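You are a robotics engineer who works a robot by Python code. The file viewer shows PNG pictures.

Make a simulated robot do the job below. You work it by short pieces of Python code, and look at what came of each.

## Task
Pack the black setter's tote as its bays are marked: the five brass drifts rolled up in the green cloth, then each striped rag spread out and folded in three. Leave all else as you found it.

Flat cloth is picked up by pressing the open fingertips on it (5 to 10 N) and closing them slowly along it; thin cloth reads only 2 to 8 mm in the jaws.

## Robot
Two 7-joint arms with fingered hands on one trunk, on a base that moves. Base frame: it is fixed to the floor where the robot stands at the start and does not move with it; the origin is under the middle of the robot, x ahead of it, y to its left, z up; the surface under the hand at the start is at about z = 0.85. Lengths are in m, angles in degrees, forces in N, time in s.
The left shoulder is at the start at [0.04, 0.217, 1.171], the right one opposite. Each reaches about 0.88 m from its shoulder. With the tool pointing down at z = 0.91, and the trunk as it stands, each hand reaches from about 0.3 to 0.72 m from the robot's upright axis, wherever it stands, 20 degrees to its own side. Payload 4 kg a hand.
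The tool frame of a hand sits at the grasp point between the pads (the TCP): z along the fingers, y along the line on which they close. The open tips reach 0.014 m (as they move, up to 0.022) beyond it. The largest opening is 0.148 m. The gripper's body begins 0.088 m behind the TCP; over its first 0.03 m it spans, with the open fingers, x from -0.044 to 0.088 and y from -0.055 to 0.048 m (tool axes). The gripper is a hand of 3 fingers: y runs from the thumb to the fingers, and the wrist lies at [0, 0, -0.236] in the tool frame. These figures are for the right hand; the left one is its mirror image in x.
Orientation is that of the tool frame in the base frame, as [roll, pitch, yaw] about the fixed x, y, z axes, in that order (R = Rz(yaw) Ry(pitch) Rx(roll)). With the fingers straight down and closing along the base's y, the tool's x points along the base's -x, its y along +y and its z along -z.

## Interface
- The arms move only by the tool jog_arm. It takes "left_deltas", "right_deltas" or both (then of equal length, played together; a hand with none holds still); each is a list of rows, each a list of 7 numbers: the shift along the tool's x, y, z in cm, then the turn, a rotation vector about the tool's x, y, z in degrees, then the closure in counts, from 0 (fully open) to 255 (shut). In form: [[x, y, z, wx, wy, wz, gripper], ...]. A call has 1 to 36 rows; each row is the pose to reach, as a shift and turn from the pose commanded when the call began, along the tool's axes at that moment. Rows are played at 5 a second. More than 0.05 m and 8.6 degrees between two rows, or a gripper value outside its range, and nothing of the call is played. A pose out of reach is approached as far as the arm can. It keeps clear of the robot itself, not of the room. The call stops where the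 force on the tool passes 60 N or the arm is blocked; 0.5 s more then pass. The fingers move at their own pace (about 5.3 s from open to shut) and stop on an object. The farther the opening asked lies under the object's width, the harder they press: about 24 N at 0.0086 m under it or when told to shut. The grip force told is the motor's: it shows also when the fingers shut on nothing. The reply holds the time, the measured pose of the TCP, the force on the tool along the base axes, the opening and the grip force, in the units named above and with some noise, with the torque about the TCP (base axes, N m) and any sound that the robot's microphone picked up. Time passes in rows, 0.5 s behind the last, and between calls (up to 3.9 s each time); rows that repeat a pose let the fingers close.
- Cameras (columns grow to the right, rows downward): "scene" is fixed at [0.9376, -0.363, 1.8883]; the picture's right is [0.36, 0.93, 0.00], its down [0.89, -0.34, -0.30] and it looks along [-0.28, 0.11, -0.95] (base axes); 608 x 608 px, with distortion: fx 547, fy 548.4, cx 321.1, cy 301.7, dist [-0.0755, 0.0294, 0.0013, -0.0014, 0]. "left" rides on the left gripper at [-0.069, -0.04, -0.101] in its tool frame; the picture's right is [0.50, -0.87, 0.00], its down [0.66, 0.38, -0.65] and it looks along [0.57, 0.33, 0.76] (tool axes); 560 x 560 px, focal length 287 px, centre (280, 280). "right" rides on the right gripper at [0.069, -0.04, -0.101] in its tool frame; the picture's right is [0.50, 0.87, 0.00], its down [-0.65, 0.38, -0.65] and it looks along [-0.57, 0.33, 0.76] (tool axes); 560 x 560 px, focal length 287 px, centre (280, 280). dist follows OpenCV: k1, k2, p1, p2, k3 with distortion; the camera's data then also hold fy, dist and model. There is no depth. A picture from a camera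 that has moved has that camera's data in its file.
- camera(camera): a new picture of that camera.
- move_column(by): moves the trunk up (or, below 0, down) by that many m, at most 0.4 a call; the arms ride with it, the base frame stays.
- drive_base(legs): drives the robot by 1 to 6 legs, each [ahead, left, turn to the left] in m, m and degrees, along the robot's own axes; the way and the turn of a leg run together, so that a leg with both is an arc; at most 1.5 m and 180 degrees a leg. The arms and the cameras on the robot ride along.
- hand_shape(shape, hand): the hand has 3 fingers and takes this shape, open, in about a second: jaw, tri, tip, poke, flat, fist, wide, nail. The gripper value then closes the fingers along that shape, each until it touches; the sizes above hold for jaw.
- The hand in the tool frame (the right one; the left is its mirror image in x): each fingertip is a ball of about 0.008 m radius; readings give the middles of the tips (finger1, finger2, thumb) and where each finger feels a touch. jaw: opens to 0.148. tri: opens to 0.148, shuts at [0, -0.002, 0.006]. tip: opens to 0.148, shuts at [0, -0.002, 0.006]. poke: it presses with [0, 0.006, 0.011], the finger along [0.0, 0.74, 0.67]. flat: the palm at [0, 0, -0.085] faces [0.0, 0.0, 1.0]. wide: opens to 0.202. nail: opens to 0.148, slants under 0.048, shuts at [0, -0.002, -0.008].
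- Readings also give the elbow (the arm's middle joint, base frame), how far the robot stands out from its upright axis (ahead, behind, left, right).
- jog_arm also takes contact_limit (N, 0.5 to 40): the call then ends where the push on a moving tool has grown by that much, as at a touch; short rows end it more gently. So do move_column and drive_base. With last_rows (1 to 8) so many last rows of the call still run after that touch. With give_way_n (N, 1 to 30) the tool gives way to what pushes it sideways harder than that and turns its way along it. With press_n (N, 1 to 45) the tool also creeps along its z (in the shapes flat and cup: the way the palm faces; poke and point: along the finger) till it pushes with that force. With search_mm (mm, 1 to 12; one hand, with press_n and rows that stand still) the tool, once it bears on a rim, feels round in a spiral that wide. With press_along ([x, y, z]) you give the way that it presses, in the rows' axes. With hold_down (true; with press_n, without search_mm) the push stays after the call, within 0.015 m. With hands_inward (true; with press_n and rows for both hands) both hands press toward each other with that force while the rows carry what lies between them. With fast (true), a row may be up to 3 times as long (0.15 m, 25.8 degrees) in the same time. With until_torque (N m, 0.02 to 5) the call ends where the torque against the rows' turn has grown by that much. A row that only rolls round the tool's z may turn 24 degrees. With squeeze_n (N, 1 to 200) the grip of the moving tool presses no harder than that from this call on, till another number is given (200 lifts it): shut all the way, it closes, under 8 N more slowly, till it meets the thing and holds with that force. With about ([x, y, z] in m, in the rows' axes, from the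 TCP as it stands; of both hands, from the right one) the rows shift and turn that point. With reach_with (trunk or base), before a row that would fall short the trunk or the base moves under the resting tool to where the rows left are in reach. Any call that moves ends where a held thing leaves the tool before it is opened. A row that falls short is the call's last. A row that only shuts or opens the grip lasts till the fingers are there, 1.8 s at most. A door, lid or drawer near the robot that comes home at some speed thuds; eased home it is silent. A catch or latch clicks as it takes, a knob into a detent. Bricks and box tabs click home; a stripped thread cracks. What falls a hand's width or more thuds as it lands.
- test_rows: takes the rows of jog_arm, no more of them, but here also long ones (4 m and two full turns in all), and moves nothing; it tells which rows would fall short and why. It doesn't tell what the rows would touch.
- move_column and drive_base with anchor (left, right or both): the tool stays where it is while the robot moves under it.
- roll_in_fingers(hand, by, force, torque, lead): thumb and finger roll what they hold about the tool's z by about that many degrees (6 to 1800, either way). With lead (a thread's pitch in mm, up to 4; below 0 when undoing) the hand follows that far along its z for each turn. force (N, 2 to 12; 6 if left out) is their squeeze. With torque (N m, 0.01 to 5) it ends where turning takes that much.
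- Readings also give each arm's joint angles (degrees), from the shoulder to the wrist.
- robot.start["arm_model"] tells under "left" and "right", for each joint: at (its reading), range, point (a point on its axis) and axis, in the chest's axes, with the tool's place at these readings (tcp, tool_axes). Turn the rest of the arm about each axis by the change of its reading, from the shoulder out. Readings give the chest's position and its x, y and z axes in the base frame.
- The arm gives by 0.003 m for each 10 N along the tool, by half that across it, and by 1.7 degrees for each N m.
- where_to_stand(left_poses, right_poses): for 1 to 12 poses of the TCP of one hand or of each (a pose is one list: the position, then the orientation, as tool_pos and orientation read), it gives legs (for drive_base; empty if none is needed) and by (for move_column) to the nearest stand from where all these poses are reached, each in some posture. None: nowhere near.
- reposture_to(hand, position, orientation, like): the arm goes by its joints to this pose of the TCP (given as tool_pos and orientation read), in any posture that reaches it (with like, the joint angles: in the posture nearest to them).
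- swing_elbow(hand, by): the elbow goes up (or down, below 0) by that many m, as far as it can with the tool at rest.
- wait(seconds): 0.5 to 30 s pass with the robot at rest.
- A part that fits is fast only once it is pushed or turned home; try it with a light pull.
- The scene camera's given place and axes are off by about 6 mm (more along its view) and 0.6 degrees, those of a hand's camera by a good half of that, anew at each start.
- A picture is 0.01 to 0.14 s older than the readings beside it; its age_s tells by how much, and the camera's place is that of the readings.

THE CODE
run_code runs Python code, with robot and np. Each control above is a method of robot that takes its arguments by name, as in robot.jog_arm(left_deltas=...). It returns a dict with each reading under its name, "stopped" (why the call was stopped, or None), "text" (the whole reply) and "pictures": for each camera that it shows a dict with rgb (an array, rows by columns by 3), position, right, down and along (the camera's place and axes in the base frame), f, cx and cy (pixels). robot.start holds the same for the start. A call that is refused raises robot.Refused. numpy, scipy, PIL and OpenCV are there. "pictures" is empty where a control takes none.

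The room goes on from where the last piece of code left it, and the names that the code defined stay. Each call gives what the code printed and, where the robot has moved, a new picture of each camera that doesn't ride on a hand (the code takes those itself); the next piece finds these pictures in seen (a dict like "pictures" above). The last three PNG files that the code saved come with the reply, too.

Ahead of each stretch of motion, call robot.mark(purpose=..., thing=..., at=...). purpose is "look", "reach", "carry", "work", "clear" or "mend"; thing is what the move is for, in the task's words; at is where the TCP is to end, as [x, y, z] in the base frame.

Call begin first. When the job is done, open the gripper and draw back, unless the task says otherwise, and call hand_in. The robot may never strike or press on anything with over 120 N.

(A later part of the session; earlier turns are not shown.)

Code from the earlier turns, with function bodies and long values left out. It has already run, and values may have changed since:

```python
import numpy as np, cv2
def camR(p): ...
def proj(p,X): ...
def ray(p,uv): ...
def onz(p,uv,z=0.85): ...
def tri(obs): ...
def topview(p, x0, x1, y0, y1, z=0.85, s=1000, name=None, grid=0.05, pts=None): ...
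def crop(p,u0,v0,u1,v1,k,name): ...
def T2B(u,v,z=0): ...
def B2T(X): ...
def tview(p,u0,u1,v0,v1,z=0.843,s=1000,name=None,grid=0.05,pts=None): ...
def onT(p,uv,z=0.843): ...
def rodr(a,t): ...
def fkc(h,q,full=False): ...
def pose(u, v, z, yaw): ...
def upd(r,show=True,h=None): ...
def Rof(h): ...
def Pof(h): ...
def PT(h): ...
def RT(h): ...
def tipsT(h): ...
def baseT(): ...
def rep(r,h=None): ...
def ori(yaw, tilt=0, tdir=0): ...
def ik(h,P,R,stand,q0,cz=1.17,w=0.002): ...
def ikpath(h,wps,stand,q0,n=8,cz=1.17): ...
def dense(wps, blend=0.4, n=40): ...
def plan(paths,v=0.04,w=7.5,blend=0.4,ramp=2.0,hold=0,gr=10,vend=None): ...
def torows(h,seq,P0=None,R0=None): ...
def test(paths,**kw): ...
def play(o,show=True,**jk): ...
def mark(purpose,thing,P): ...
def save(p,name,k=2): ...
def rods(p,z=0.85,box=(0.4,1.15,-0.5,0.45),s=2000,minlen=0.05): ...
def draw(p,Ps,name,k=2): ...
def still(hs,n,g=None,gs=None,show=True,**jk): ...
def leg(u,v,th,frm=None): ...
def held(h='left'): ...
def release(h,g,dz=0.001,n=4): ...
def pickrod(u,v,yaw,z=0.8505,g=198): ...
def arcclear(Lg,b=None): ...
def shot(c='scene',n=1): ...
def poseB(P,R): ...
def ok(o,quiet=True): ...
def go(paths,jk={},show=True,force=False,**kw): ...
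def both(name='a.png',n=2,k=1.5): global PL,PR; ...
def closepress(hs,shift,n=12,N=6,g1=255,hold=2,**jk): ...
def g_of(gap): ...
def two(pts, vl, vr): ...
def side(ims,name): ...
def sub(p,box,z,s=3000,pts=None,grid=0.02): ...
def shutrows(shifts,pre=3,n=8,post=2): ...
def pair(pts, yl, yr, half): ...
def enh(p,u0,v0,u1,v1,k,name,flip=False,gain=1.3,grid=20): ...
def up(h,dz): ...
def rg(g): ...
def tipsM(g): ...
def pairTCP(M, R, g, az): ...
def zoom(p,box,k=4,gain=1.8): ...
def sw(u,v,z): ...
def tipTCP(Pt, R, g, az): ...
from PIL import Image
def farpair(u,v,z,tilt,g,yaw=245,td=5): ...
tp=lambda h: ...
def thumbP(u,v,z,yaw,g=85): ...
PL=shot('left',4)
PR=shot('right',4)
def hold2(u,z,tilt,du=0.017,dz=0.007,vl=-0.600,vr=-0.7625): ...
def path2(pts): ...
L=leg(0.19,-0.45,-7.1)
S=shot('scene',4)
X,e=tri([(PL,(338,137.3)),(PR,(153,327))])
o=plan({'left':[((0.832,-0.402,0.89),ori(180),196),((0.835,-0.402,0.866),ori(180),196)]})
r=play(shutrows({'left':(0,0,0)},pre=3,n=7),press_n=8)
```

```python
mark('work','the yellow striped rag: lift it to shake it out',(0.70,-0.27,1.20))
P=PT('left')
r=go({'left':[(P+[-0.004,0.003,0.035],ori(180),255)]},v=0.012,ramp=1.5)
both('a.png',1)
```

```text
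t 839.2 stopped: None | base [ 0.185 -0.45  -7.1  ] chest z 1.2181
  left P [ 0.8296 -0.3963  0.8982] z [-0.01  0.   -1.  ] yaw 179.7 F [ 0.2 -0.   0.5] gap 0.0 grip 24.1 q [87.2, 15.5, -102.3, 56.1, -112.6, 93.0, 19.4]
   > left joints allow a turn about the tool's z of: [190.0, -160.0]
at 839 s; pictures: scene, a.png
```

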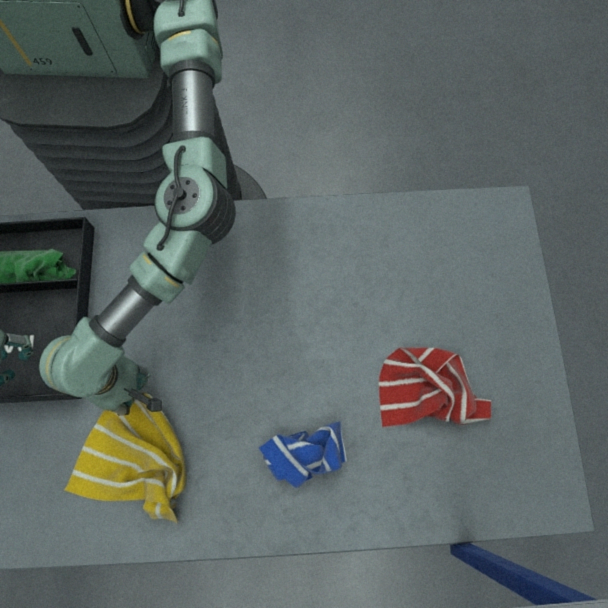

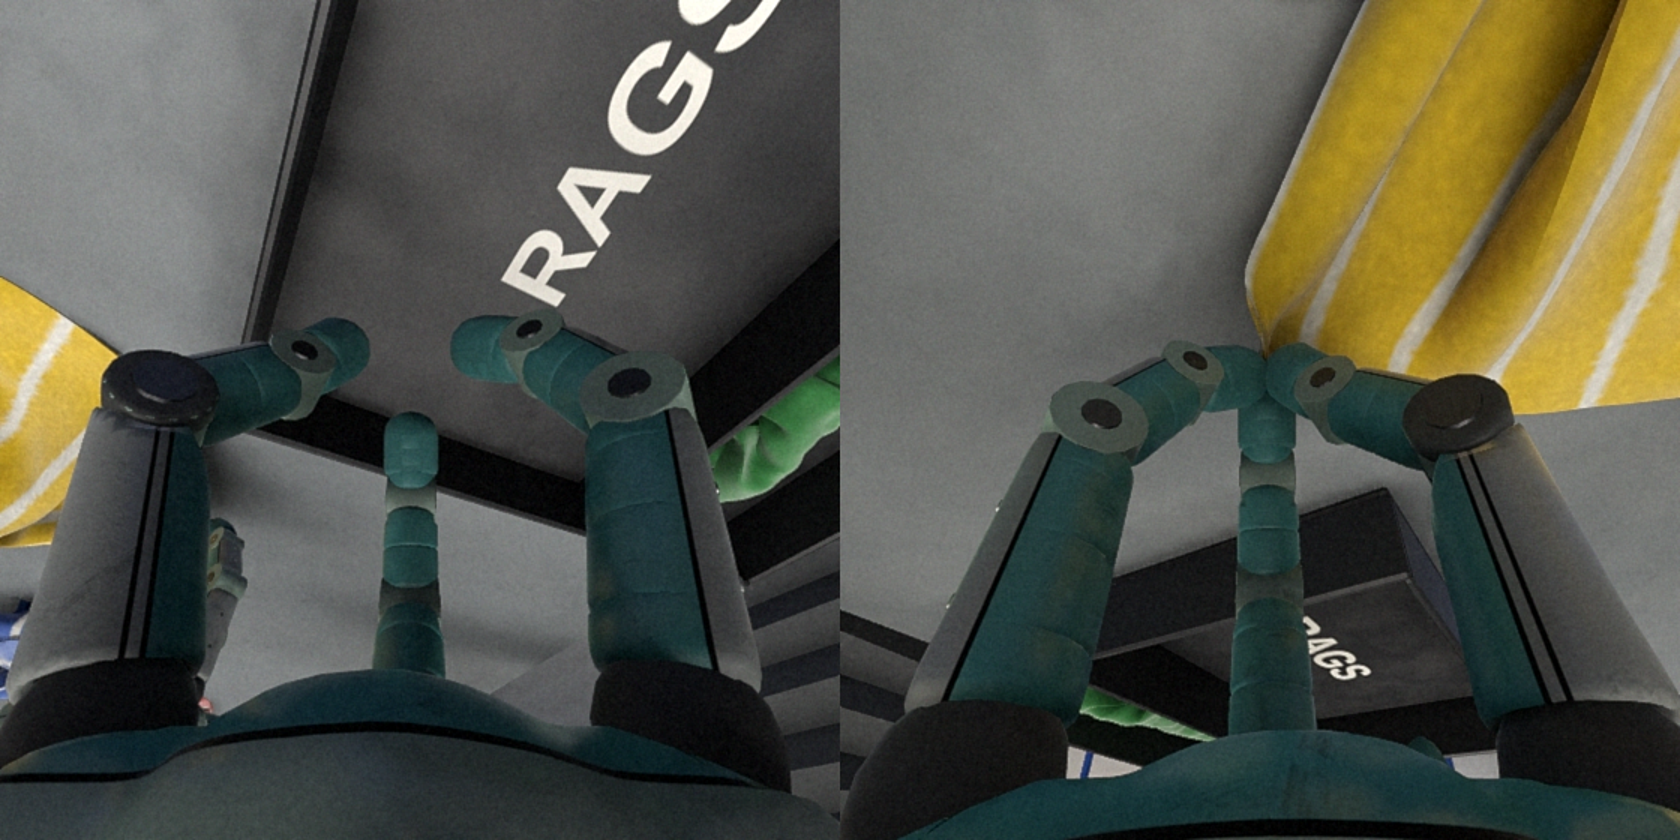

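```python
S=shot('scene',3);print(onT(S,(66,490),0.853))
mark('carry','the yellow striped rag: draw it to the free table area',(0.60,-0.19,0.905))
r=go({'left':[((0.785,-0.30,0.91),ori(168),255),((0.60,-0.19,0.905),ori(152),255)],
      'right':[((0.76,-0.58,0.96),ori(180),200),((0.70,-0.47,0.96),ori(195),197)]},v=0.03,hold=1)
both('a.png',2);S=shot('scene',4)
tview(S,0.44,1.0,-0.6,0.0,z=0.853,s=1800,name='t.png')
```

```text
[[ 1.00181419 -0.52853478  0.853     ]]
t 842.5 stopped: None | base [ 0.185 -0.45  -7.1  ] chest z 1.2181
  left P [ 0.5984 -0.1897  0.9045] z [ 0.  0. -1.] yaw 152.1 F [-0.3  0.4 -0.1] gap 0.0 grip 23.9 q [92.9, 64.1, -110.0, 126.8, -126.5, 90.0, 16.3]
  right P [ 0.6999 -0.4694  0.9601] z [-0. -0. -1.] yaw -165.3 F [ 0.7 -0.9  0.5] gap 0.0313 grip 0.0 q [95.7, 4.1, -102.8, 80.4, -110.8, 94.4, 24.8]
   > left joints allow a turn about the tool's z of: [200.0, -190.0]
   > right joints allow a turn about the tool's z of: [170.0, -190.0]
at 842 s; pictures: scene, a.png, t.png
```

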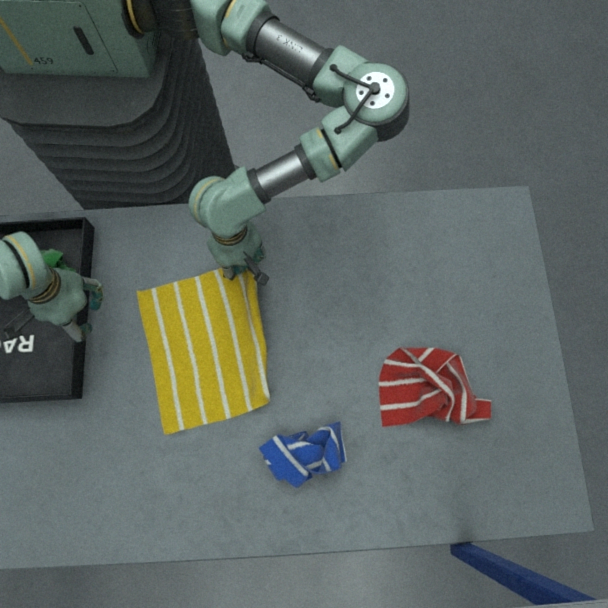

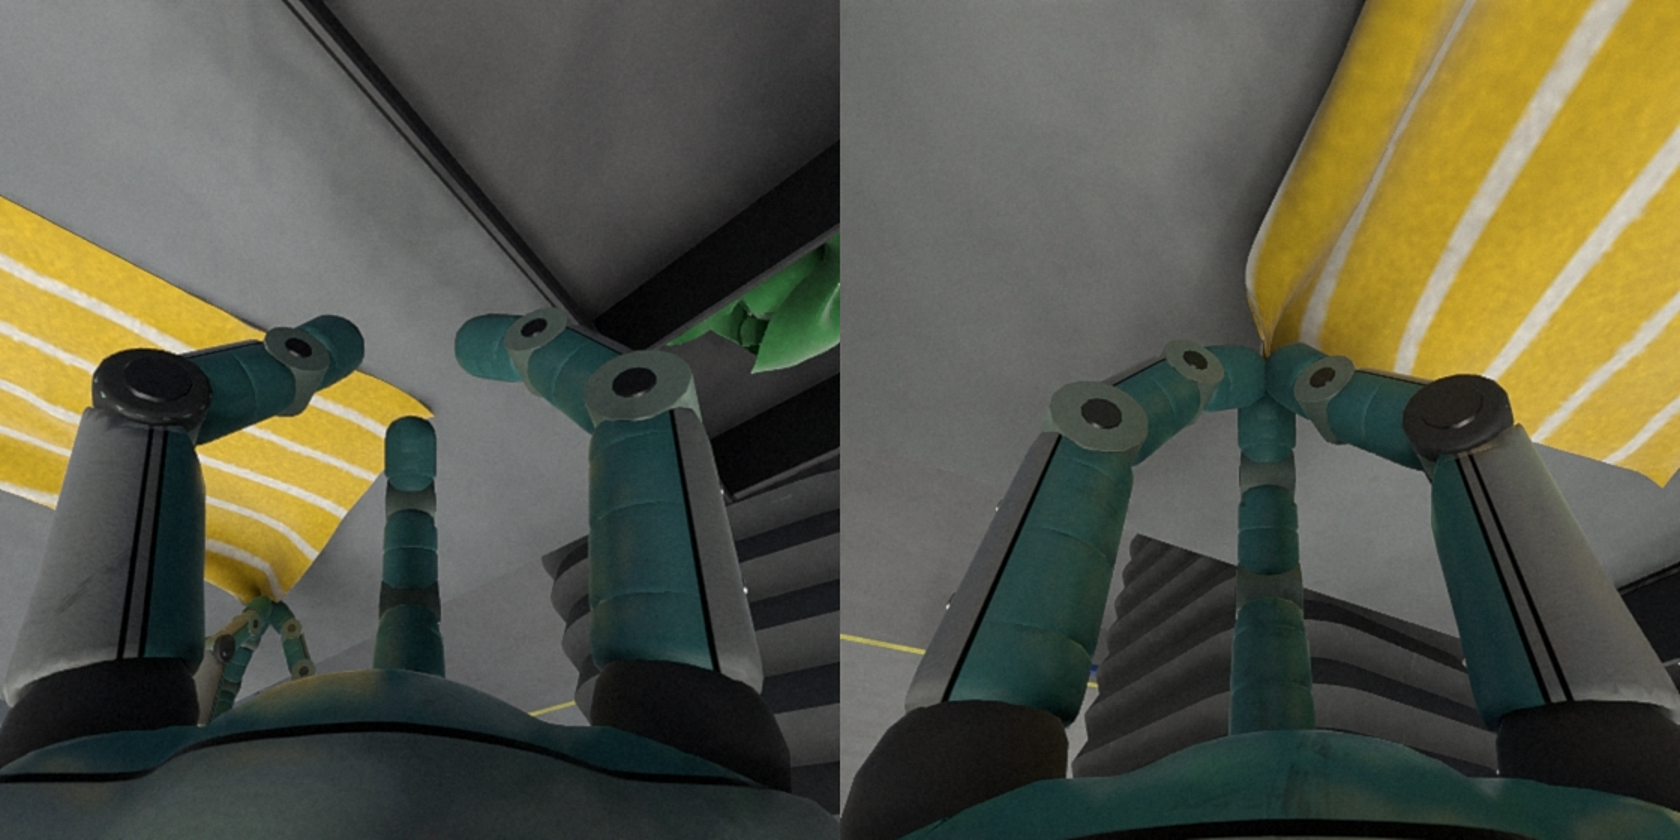

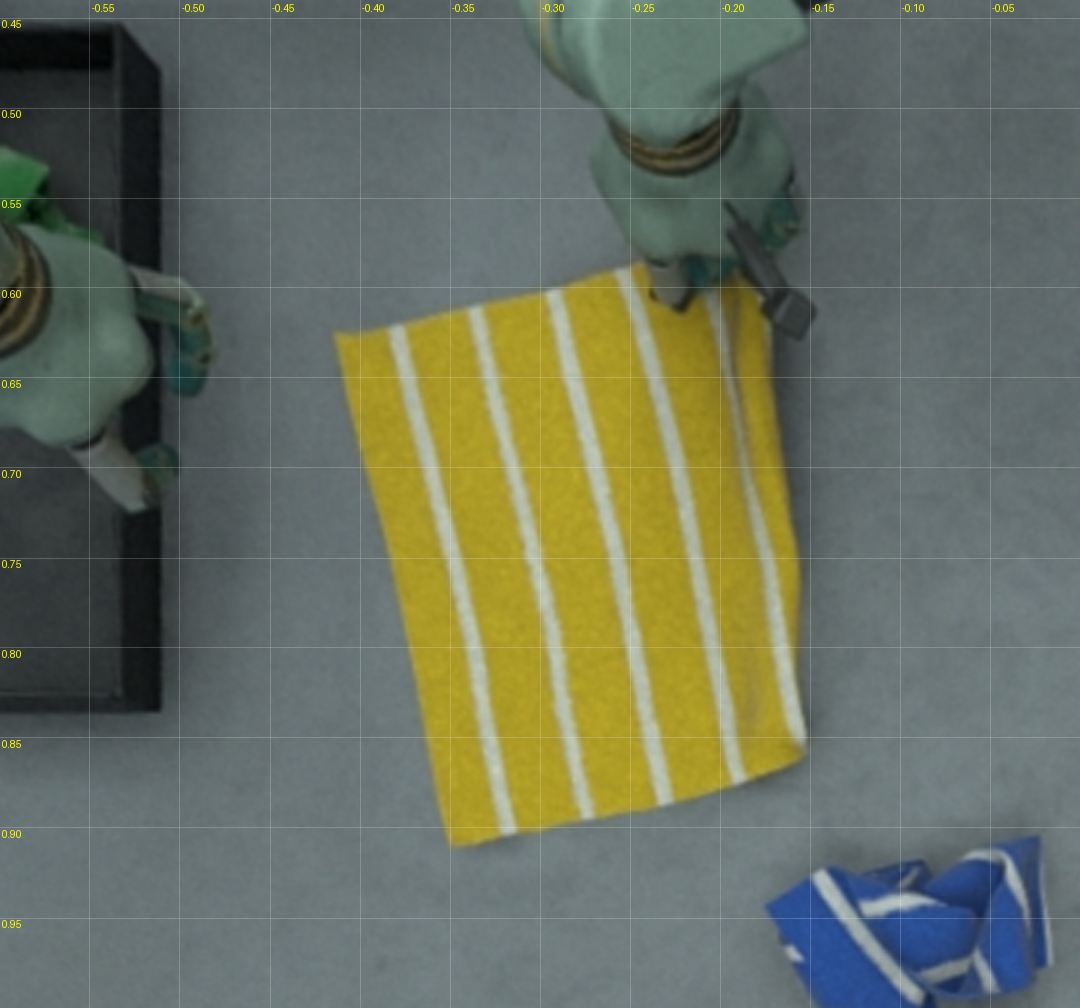

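```python
X,e=tri([(PR,(289.6,278.7)),(PL,((1662-840)/1.5,487/1.5)),(S,(136.5,291.5))]);c=B2T(X);print(c,e)
def cpinch(c,az,g=197,inside=0.004):
    d=np.array([np.cos(np.radians(az)),np.sin(np.radians(az)),0]);P=np.array([c[0],c[1],0.870])+inside*d
    return P,ori(az+180),g
P,R_,g=cpinch(c,57)
mark('reach','the yellow striped rag: its second corner',P)
r=go({'right':[(P+[0.004,-0.002,0.04],R_,g),(P,R_,g)]},v=0.025,show=False);print(r['stopped'])
r=play(shutrows({'right':(0,0,0)},pre=3,n=7),press_n=8)
both('a.png',2)
```

```text
[ 0.63010211 -0.41046338  0.86115704] [array([-0.3, -0.3]), array([-0.3,  0.4]), array([-0., -0.])]
None
t 849.8 stopped: None | base [ 0.185 -0.45  -7.1  ] chest z 1.2182
  right P [ 0.6323 -0.4073  0.8652] z [ 0.  0. -1.] yaw -122.8 F [-0.8 -1.4  7.2] gap 0.0 grip 24.3 q [87.9, -3.3, -109.4, 86.3, -115.1, 83.4, 1.9]
   > left_mean force: [-0.18, 0.21, 0.03]
   > right_mean force: [-1.1, -0.56, 7.14]
   > right joints allow a turn about the tool's z of: [200.0, -170.0]
at 850 s; pictures: scene, a.png
```

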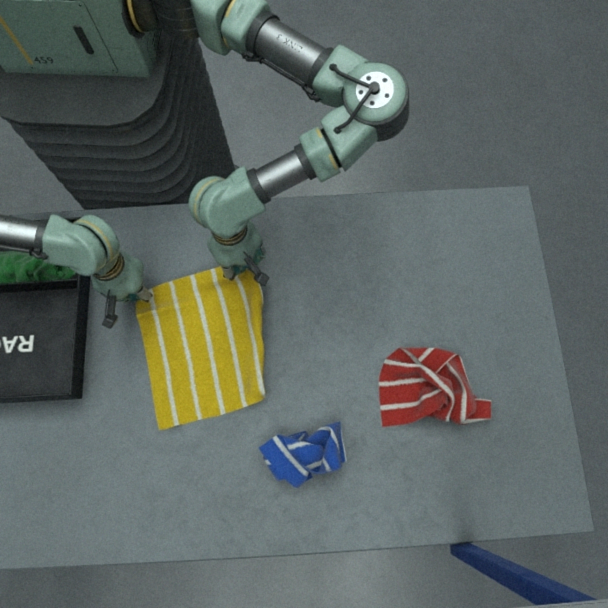

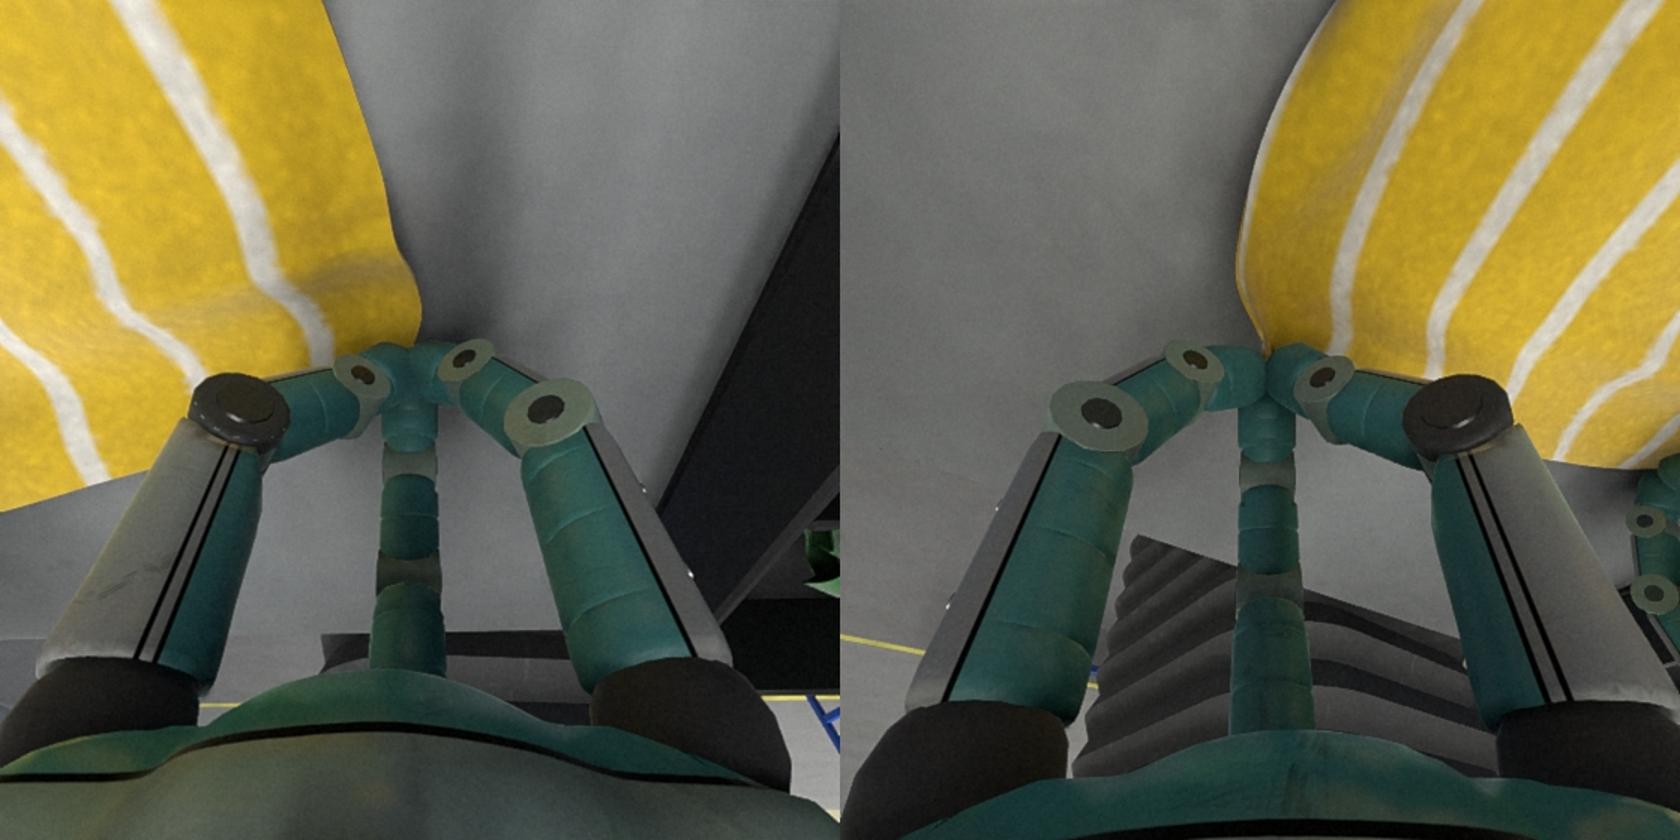

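```python
mark('work','the yellow striped rag: spread it out',(0.54,-0.428,0.885))
r=go({'right':[((0.625,-0.413,0.892),ori(235),255),((0.54,-0.428,0.888),ori(225),255)],
      'left':[((0.598,-0.192,0.898),ori(150),255),((0.54,-0.205,0.888),ori(138),255)]},v=0.022,hold=1)
both('a.png',2);S=shot('scene',4)
tview(S,0.44,1.0,-0.6,0.0,z=0.853,s=1800,name='t.png')
```

```text
t 852.7 stopped: None | base [ 0.185 -0.45  -7.1  ] chest z 1.2181
  left P [ 0.541  -0.2062  0.8877] z [ 0.   -0.01 -1.  ] yaw 138.3 F [-0.7  0.4  1. ] gap 0.0 grip 24.3 q [89.8, 64.8, -112.6, 137.8, -133.8, 88.9, 14.7]
  right P [ 0.5403 -0.4286  0.8848] z [ 0.  0. -1.] yaw -134.8 F [ 0.2 -0.6  0. ] gap 0.0 grip 24.1 q [89.2, 1.4, -107.8, 110.4, -123.1, 87.5, 32.4]
   > left joints allow a turn about the tool's z of: [200.0, -170.0]
   > right joints allow a turn about the tool's z of: [170.0, -210.0]
at 853 s; pictures: scene, a.png, t.png
```

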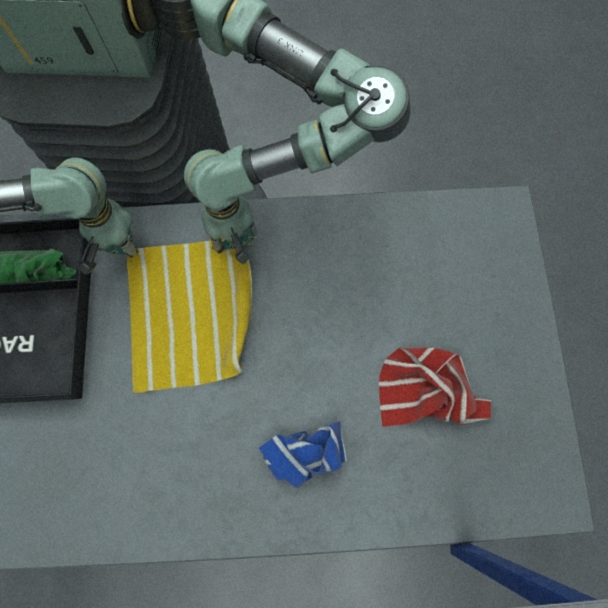

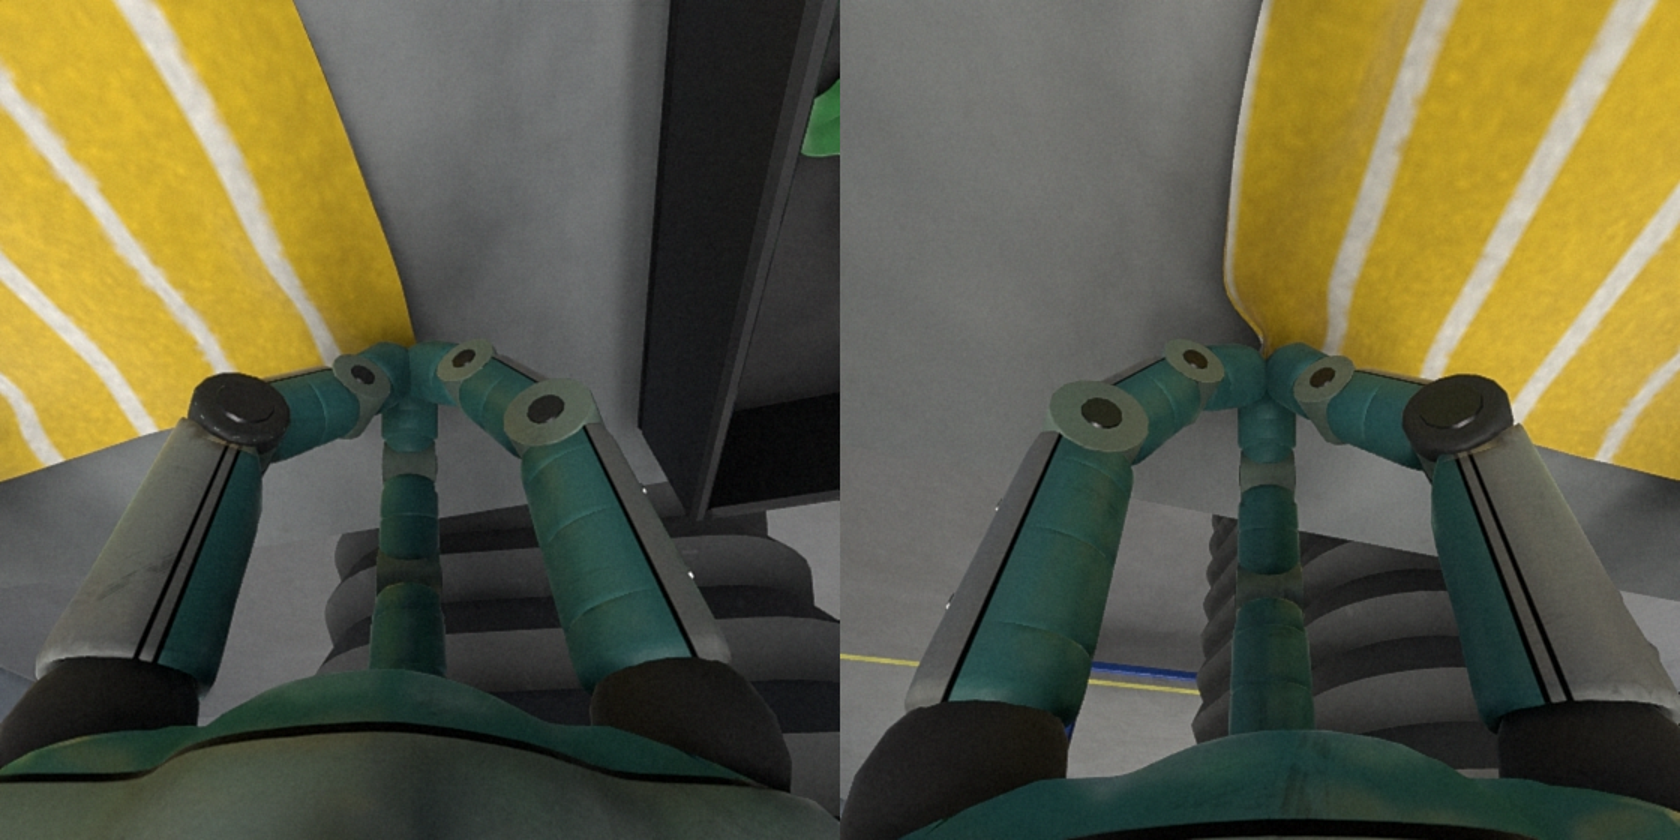

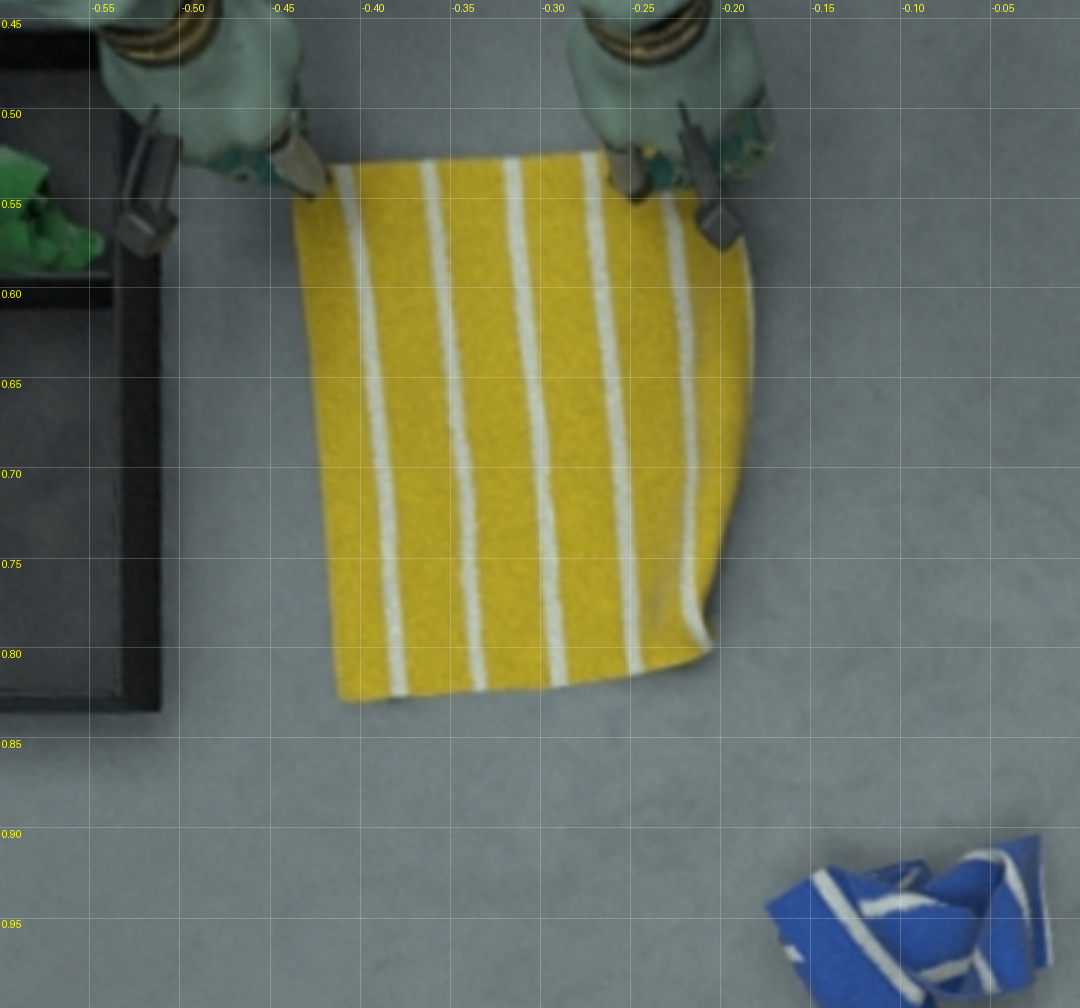

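```python
def pr(pts,vl,vr,yl,yr):
    return {'left':[((p[0],vl,p[1]),ori(yl,p[2],0),p[3] if len(p)>3 else 255) for p in pts],'right':[((p[0],vr,p[1]),ori(yr,p[2],0),p[3] if len(p)>3 else 255) for p in pts]}
pp=pr([(0.60,1.02,8),(0.755,1.185,22)],-0.2045,-0.4275,138,225)
o=plan(pp,v=0.04,hold=2);print(ok(o,False))
mark('work','the yellow striped rag: hang it out',(0.755,-0.4275,1.185))
r=play(o)
both('a.png',1);S=shot('scene',2)
Image.fromarray(zoom(S,(40,200,320,480),4,1.2)).save('z.png')
```

```text
14 rows; every row is in reach
True
t 855.7 stopped: None | base [ 0.185 -0.45  -7.1  ] chest z 1.2179
  left P [ 0.7551 -0.2053  1.1856] z [ 0.37 -0.   -0.93] yaw 135.9 F [-0.8  0.5 -0.7] gap 0.0 grip 24.0 q [124.2, 53.2, -102.8, 103.7, -118.8, 105.8, -19.4]
  right P [ 0.755  -0.4271  1.1852] z [ 0.37  0.   -0.93] yaw -132.9 F [ 0.1 -1.   0.2] gap 0.0 grip 2.9 q [119.4, -1.3, -99.0, 74.0, -108.8, 96.7, -6.9]
   > left_mean force: [-0.42, 0.83, -0.66]
   > right_mean force: [-0.13, -0.76, 0.38]
   > left joints allow a turn about the tool's z of: [160.0, -220.0]
   > right joints allow a turn about the tool's z of: [200.0, -160.0]
at 858 s; pictures: scene, a.png, z.png
```

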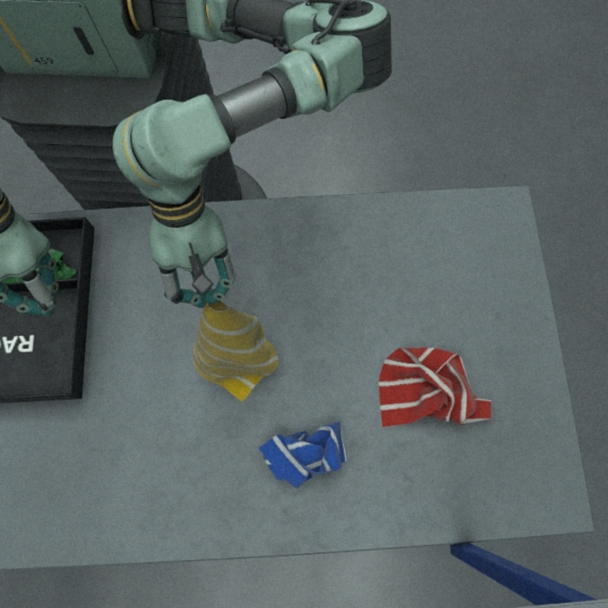

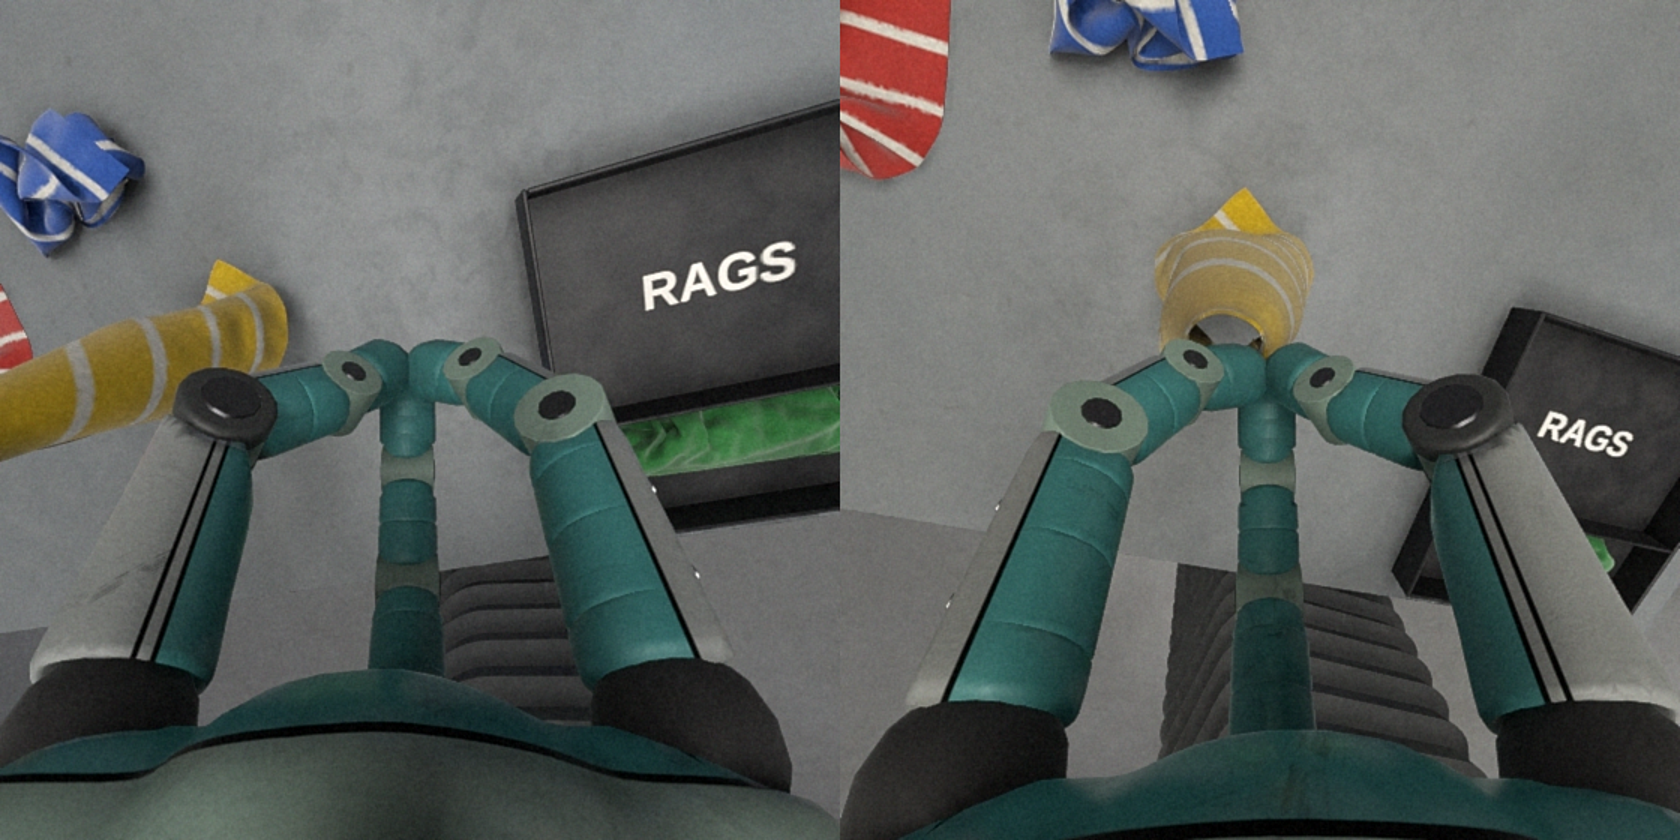

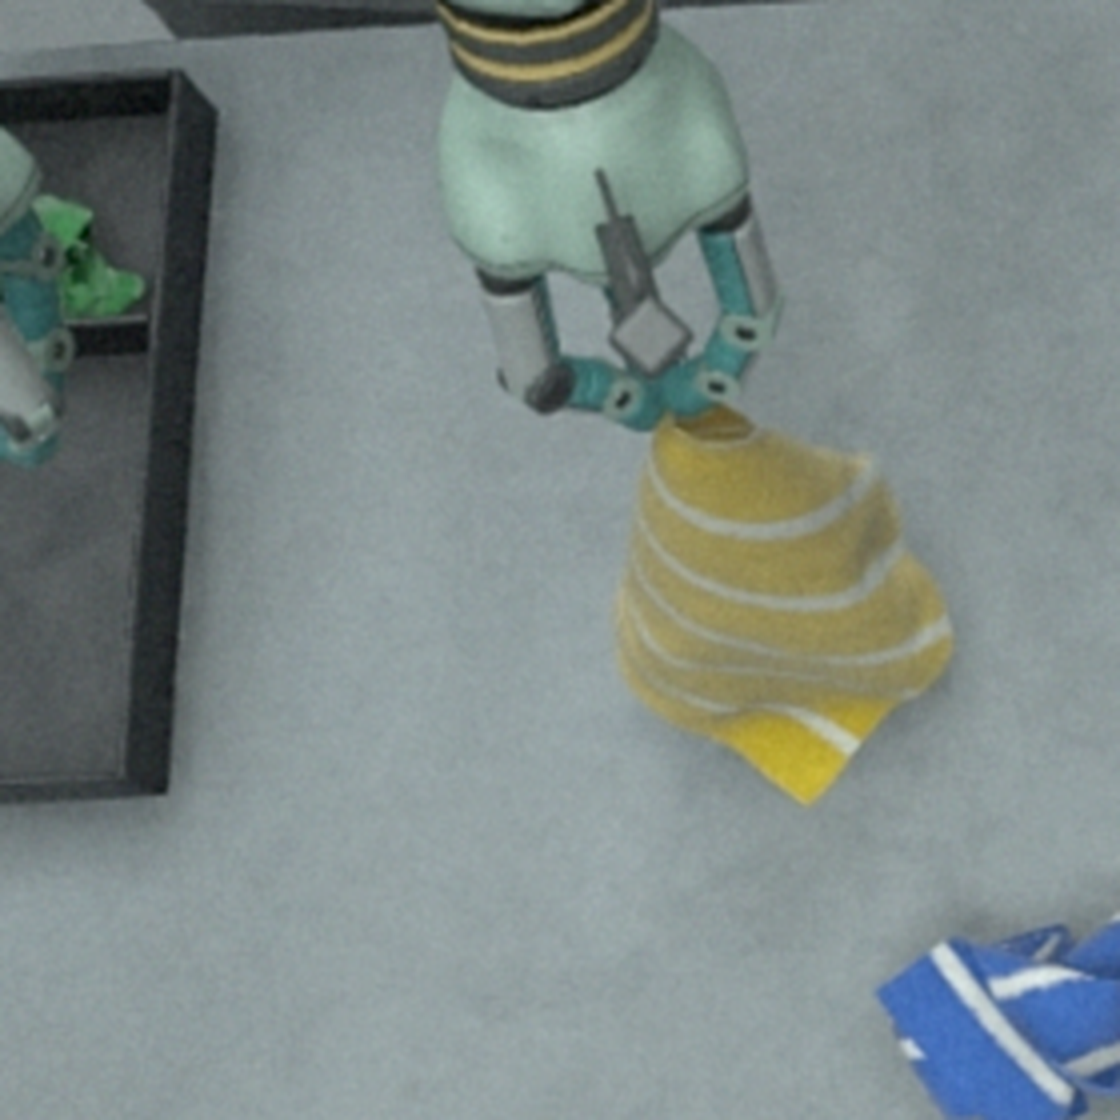

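```python
mark('mend','the yellow striped rag: retake the corner that slipped',(0.63,-0.36,0.99))
Rr=ori(175,30,50)
o=plan({'right':[((0.63,-0.36,0.99),Rr,185)]},v=0.04,hold=1);print(ok(o,False))
r=play(o)
both('a.png',3);S=shot('scene',3)
```

```text
11 rows; every row is in reach
True
t 861.1 stopped: None | base [ 0.185 -0.45  -7.1  ] chest z 1.2173
  right P [ 0.631  -0.3608  0.9898] z [ 0.33  0.38 -0.86] yaw 171.1 F [ 0.3 -0.5  1.3] gap 0.0411 grip 0.1 q [86.8, 7.2, -90.9, 113.2, -141.9, 84.3, 83.6]
   > right joints allow a turn about the tool's z of: [110.0, -280.0]
at 861 s; pictures: scene, a.png
```

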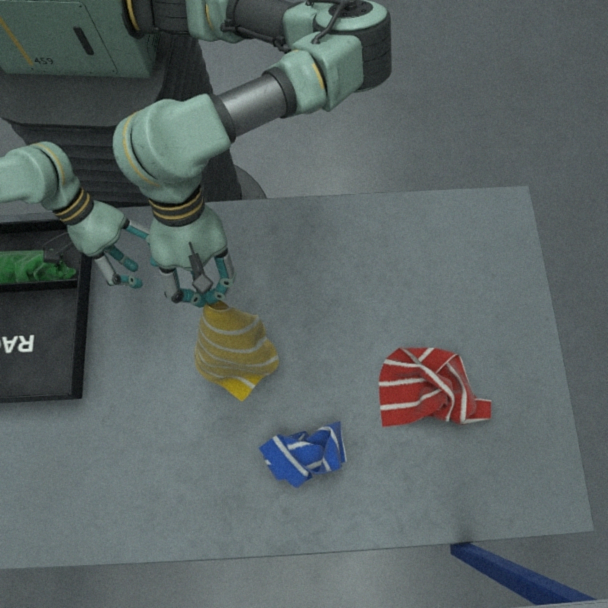

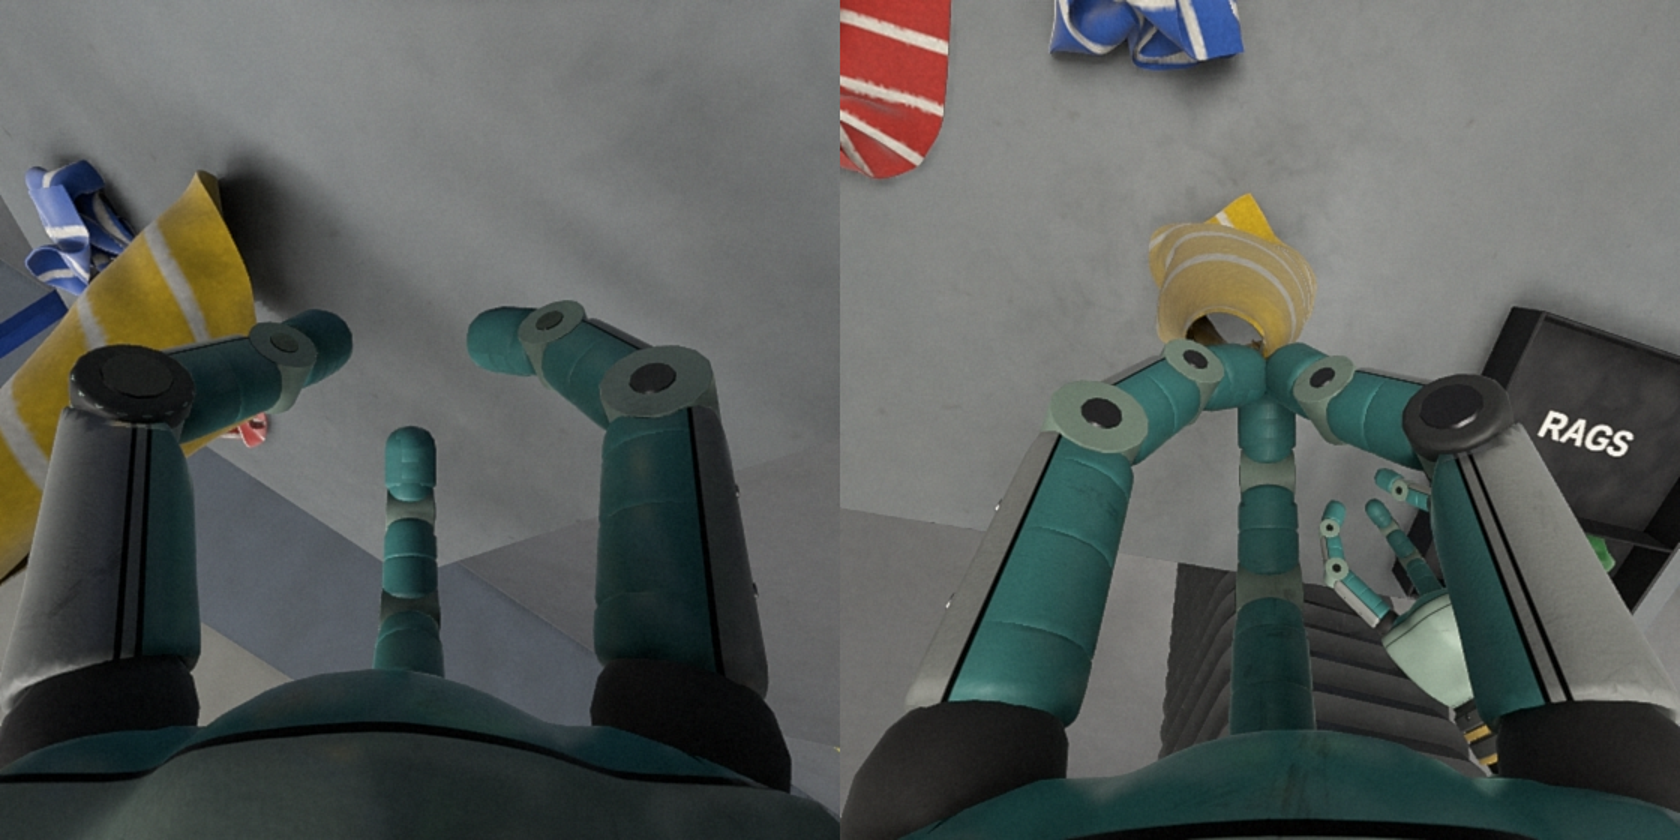

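```python
side([zoom(PR,(0,90,230,400),3,1.3),zoom(PL,(190,110,340,260),6,1.3)],'a.png')
Image.fromarray(zoom(S,(170,270,300,410),8,1.2)).save('z.png')
print(B2T(PL['position']),B2T(PR['position']))
for z in (0.86,0.9,0.95,1.0): print(z,onT(PR,(172,275),z),onT(PR,(170,200),z),onT(PL,(278,226),z),onT(PL,(245,215),z))
```

```text
[ 0.78691576 -0.18050991  1.3077    ] [ 0.63450421 -0.46731997  1.0603    ]
0.86 [[0.78503637 0.0747252  0.86      ]] [[ 0.78992705 -0.14799482  0.86      ]] [[ 0.73054648 -0.24876673  0.86      ]] [[ 0.73297643 -0.19537657  0.86      ]]
0.9 [[ 0.75497503 -0.03352147  0.9       ]] [[ 0.75888904 -0.2117642   0.9       ]] [[ 0.73558282 -0.24266829  0.9       ]] [[ 0.73779567 -0.1940483   0.9       ]]
0.95 [[ 0.71739835 -0.1688298   0.95      ]] [[ 0.72009152 -0.29147592  0.95      ]] [[ 0.74187825 -0.23504524  0.95      ]] [[ 0.74381972 -0.19238796  0.95      ]]
1.0 [[ 0.67982168 -0.30413812  1.        ]] [[ 0.68129401 -0.37118764  1.        ]] [[ 0.74817369 -0.22742219  1.        ]] [[ 0.74984377 -0.19072762  1.        ]]
at 861 s; pictures: a.png, z.png
```

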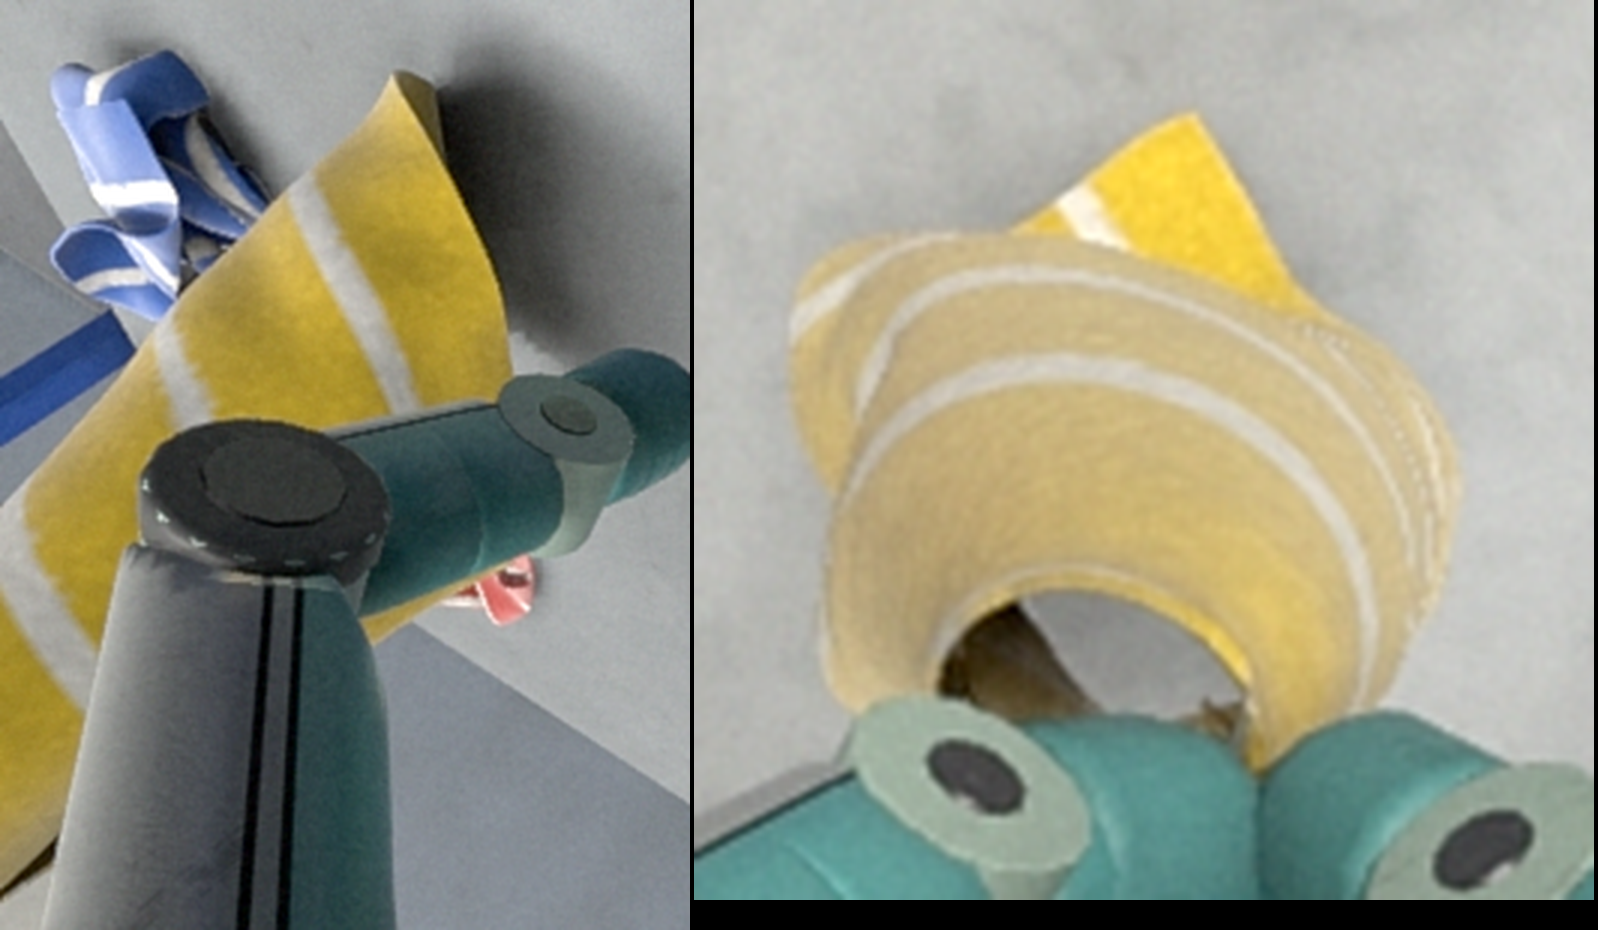

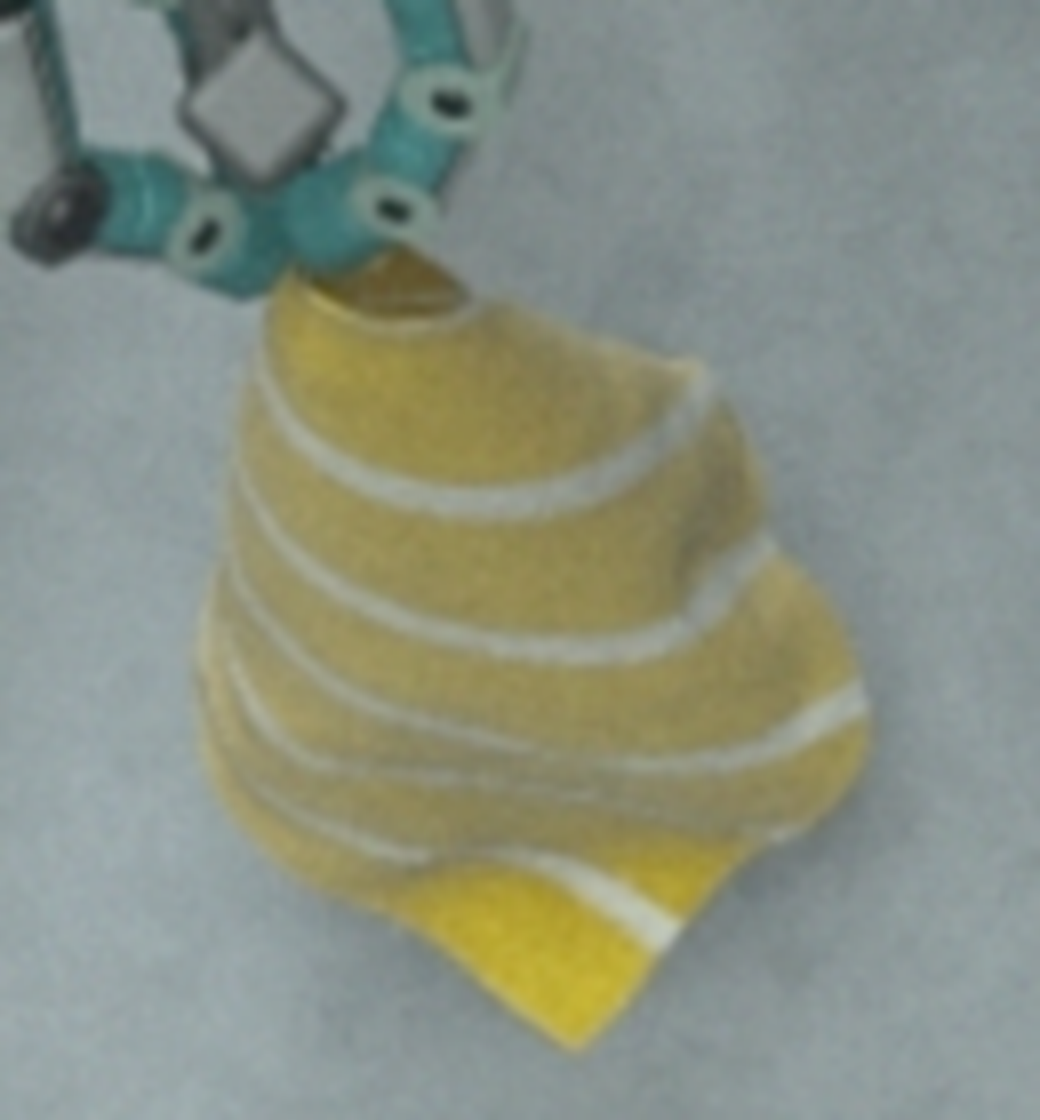

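```python
mark('mend','the yellow striped rag: lay it down again',(0.55,-0.10,0.905))
Rw=ori(215,0,0)
pp={'left':[((0.755,-0.30,1.235),ori(165,22,0),255),((0.755,-0.425,1.235),ori(196,22,-10),255)],
    'right':[((0.60,-0.47,1.0),ori(200,12,50),190),((0.585,-0.53,0.99),Rw,190)]}
o=plan(pp,v=0.025,w=6,hold=2);print(ok(o,False))
r=play(o)
both('a.png',1);S=shot('scene',2)
```

```text
15 rows; every row is in reach
True
t 864.9 stopped: None | base [ 0.185 -0.45  -7.1  ] chest z 1.2173
  left P [ 0.7544 -0.4256  1.2341] z [ 0.37 -0.06 -0.93] yaw -162.3 F [-0.5  1.1 -0.3] gap 0.0 grip 24.4 q [118.0, 24.3, -88.1, 90.3, -122.2, 114.3, 51.8]
  right P [ 0.5845 -0.5299  0.9899] z [-0.01  0.   -1.  ] yaw -144.9 F [-0.  -0.9  0.3] gap 0.0382 grip 0.1 q [101.6, 18.5, -102.2, 114.6, -111.0, 92.9, 24.3]
   > left_mean force: [-0.31, 0.95, -0.45]
   > right_mean force: [-0.18, -0.64, 0.07]
   > left joints allow a turn about the tool's z of: [230.0, -140.0]
   > right joints allow a turn about the tool's z of: [180.0, -200.0]
at 868 s; pictures: scene, a.png
```

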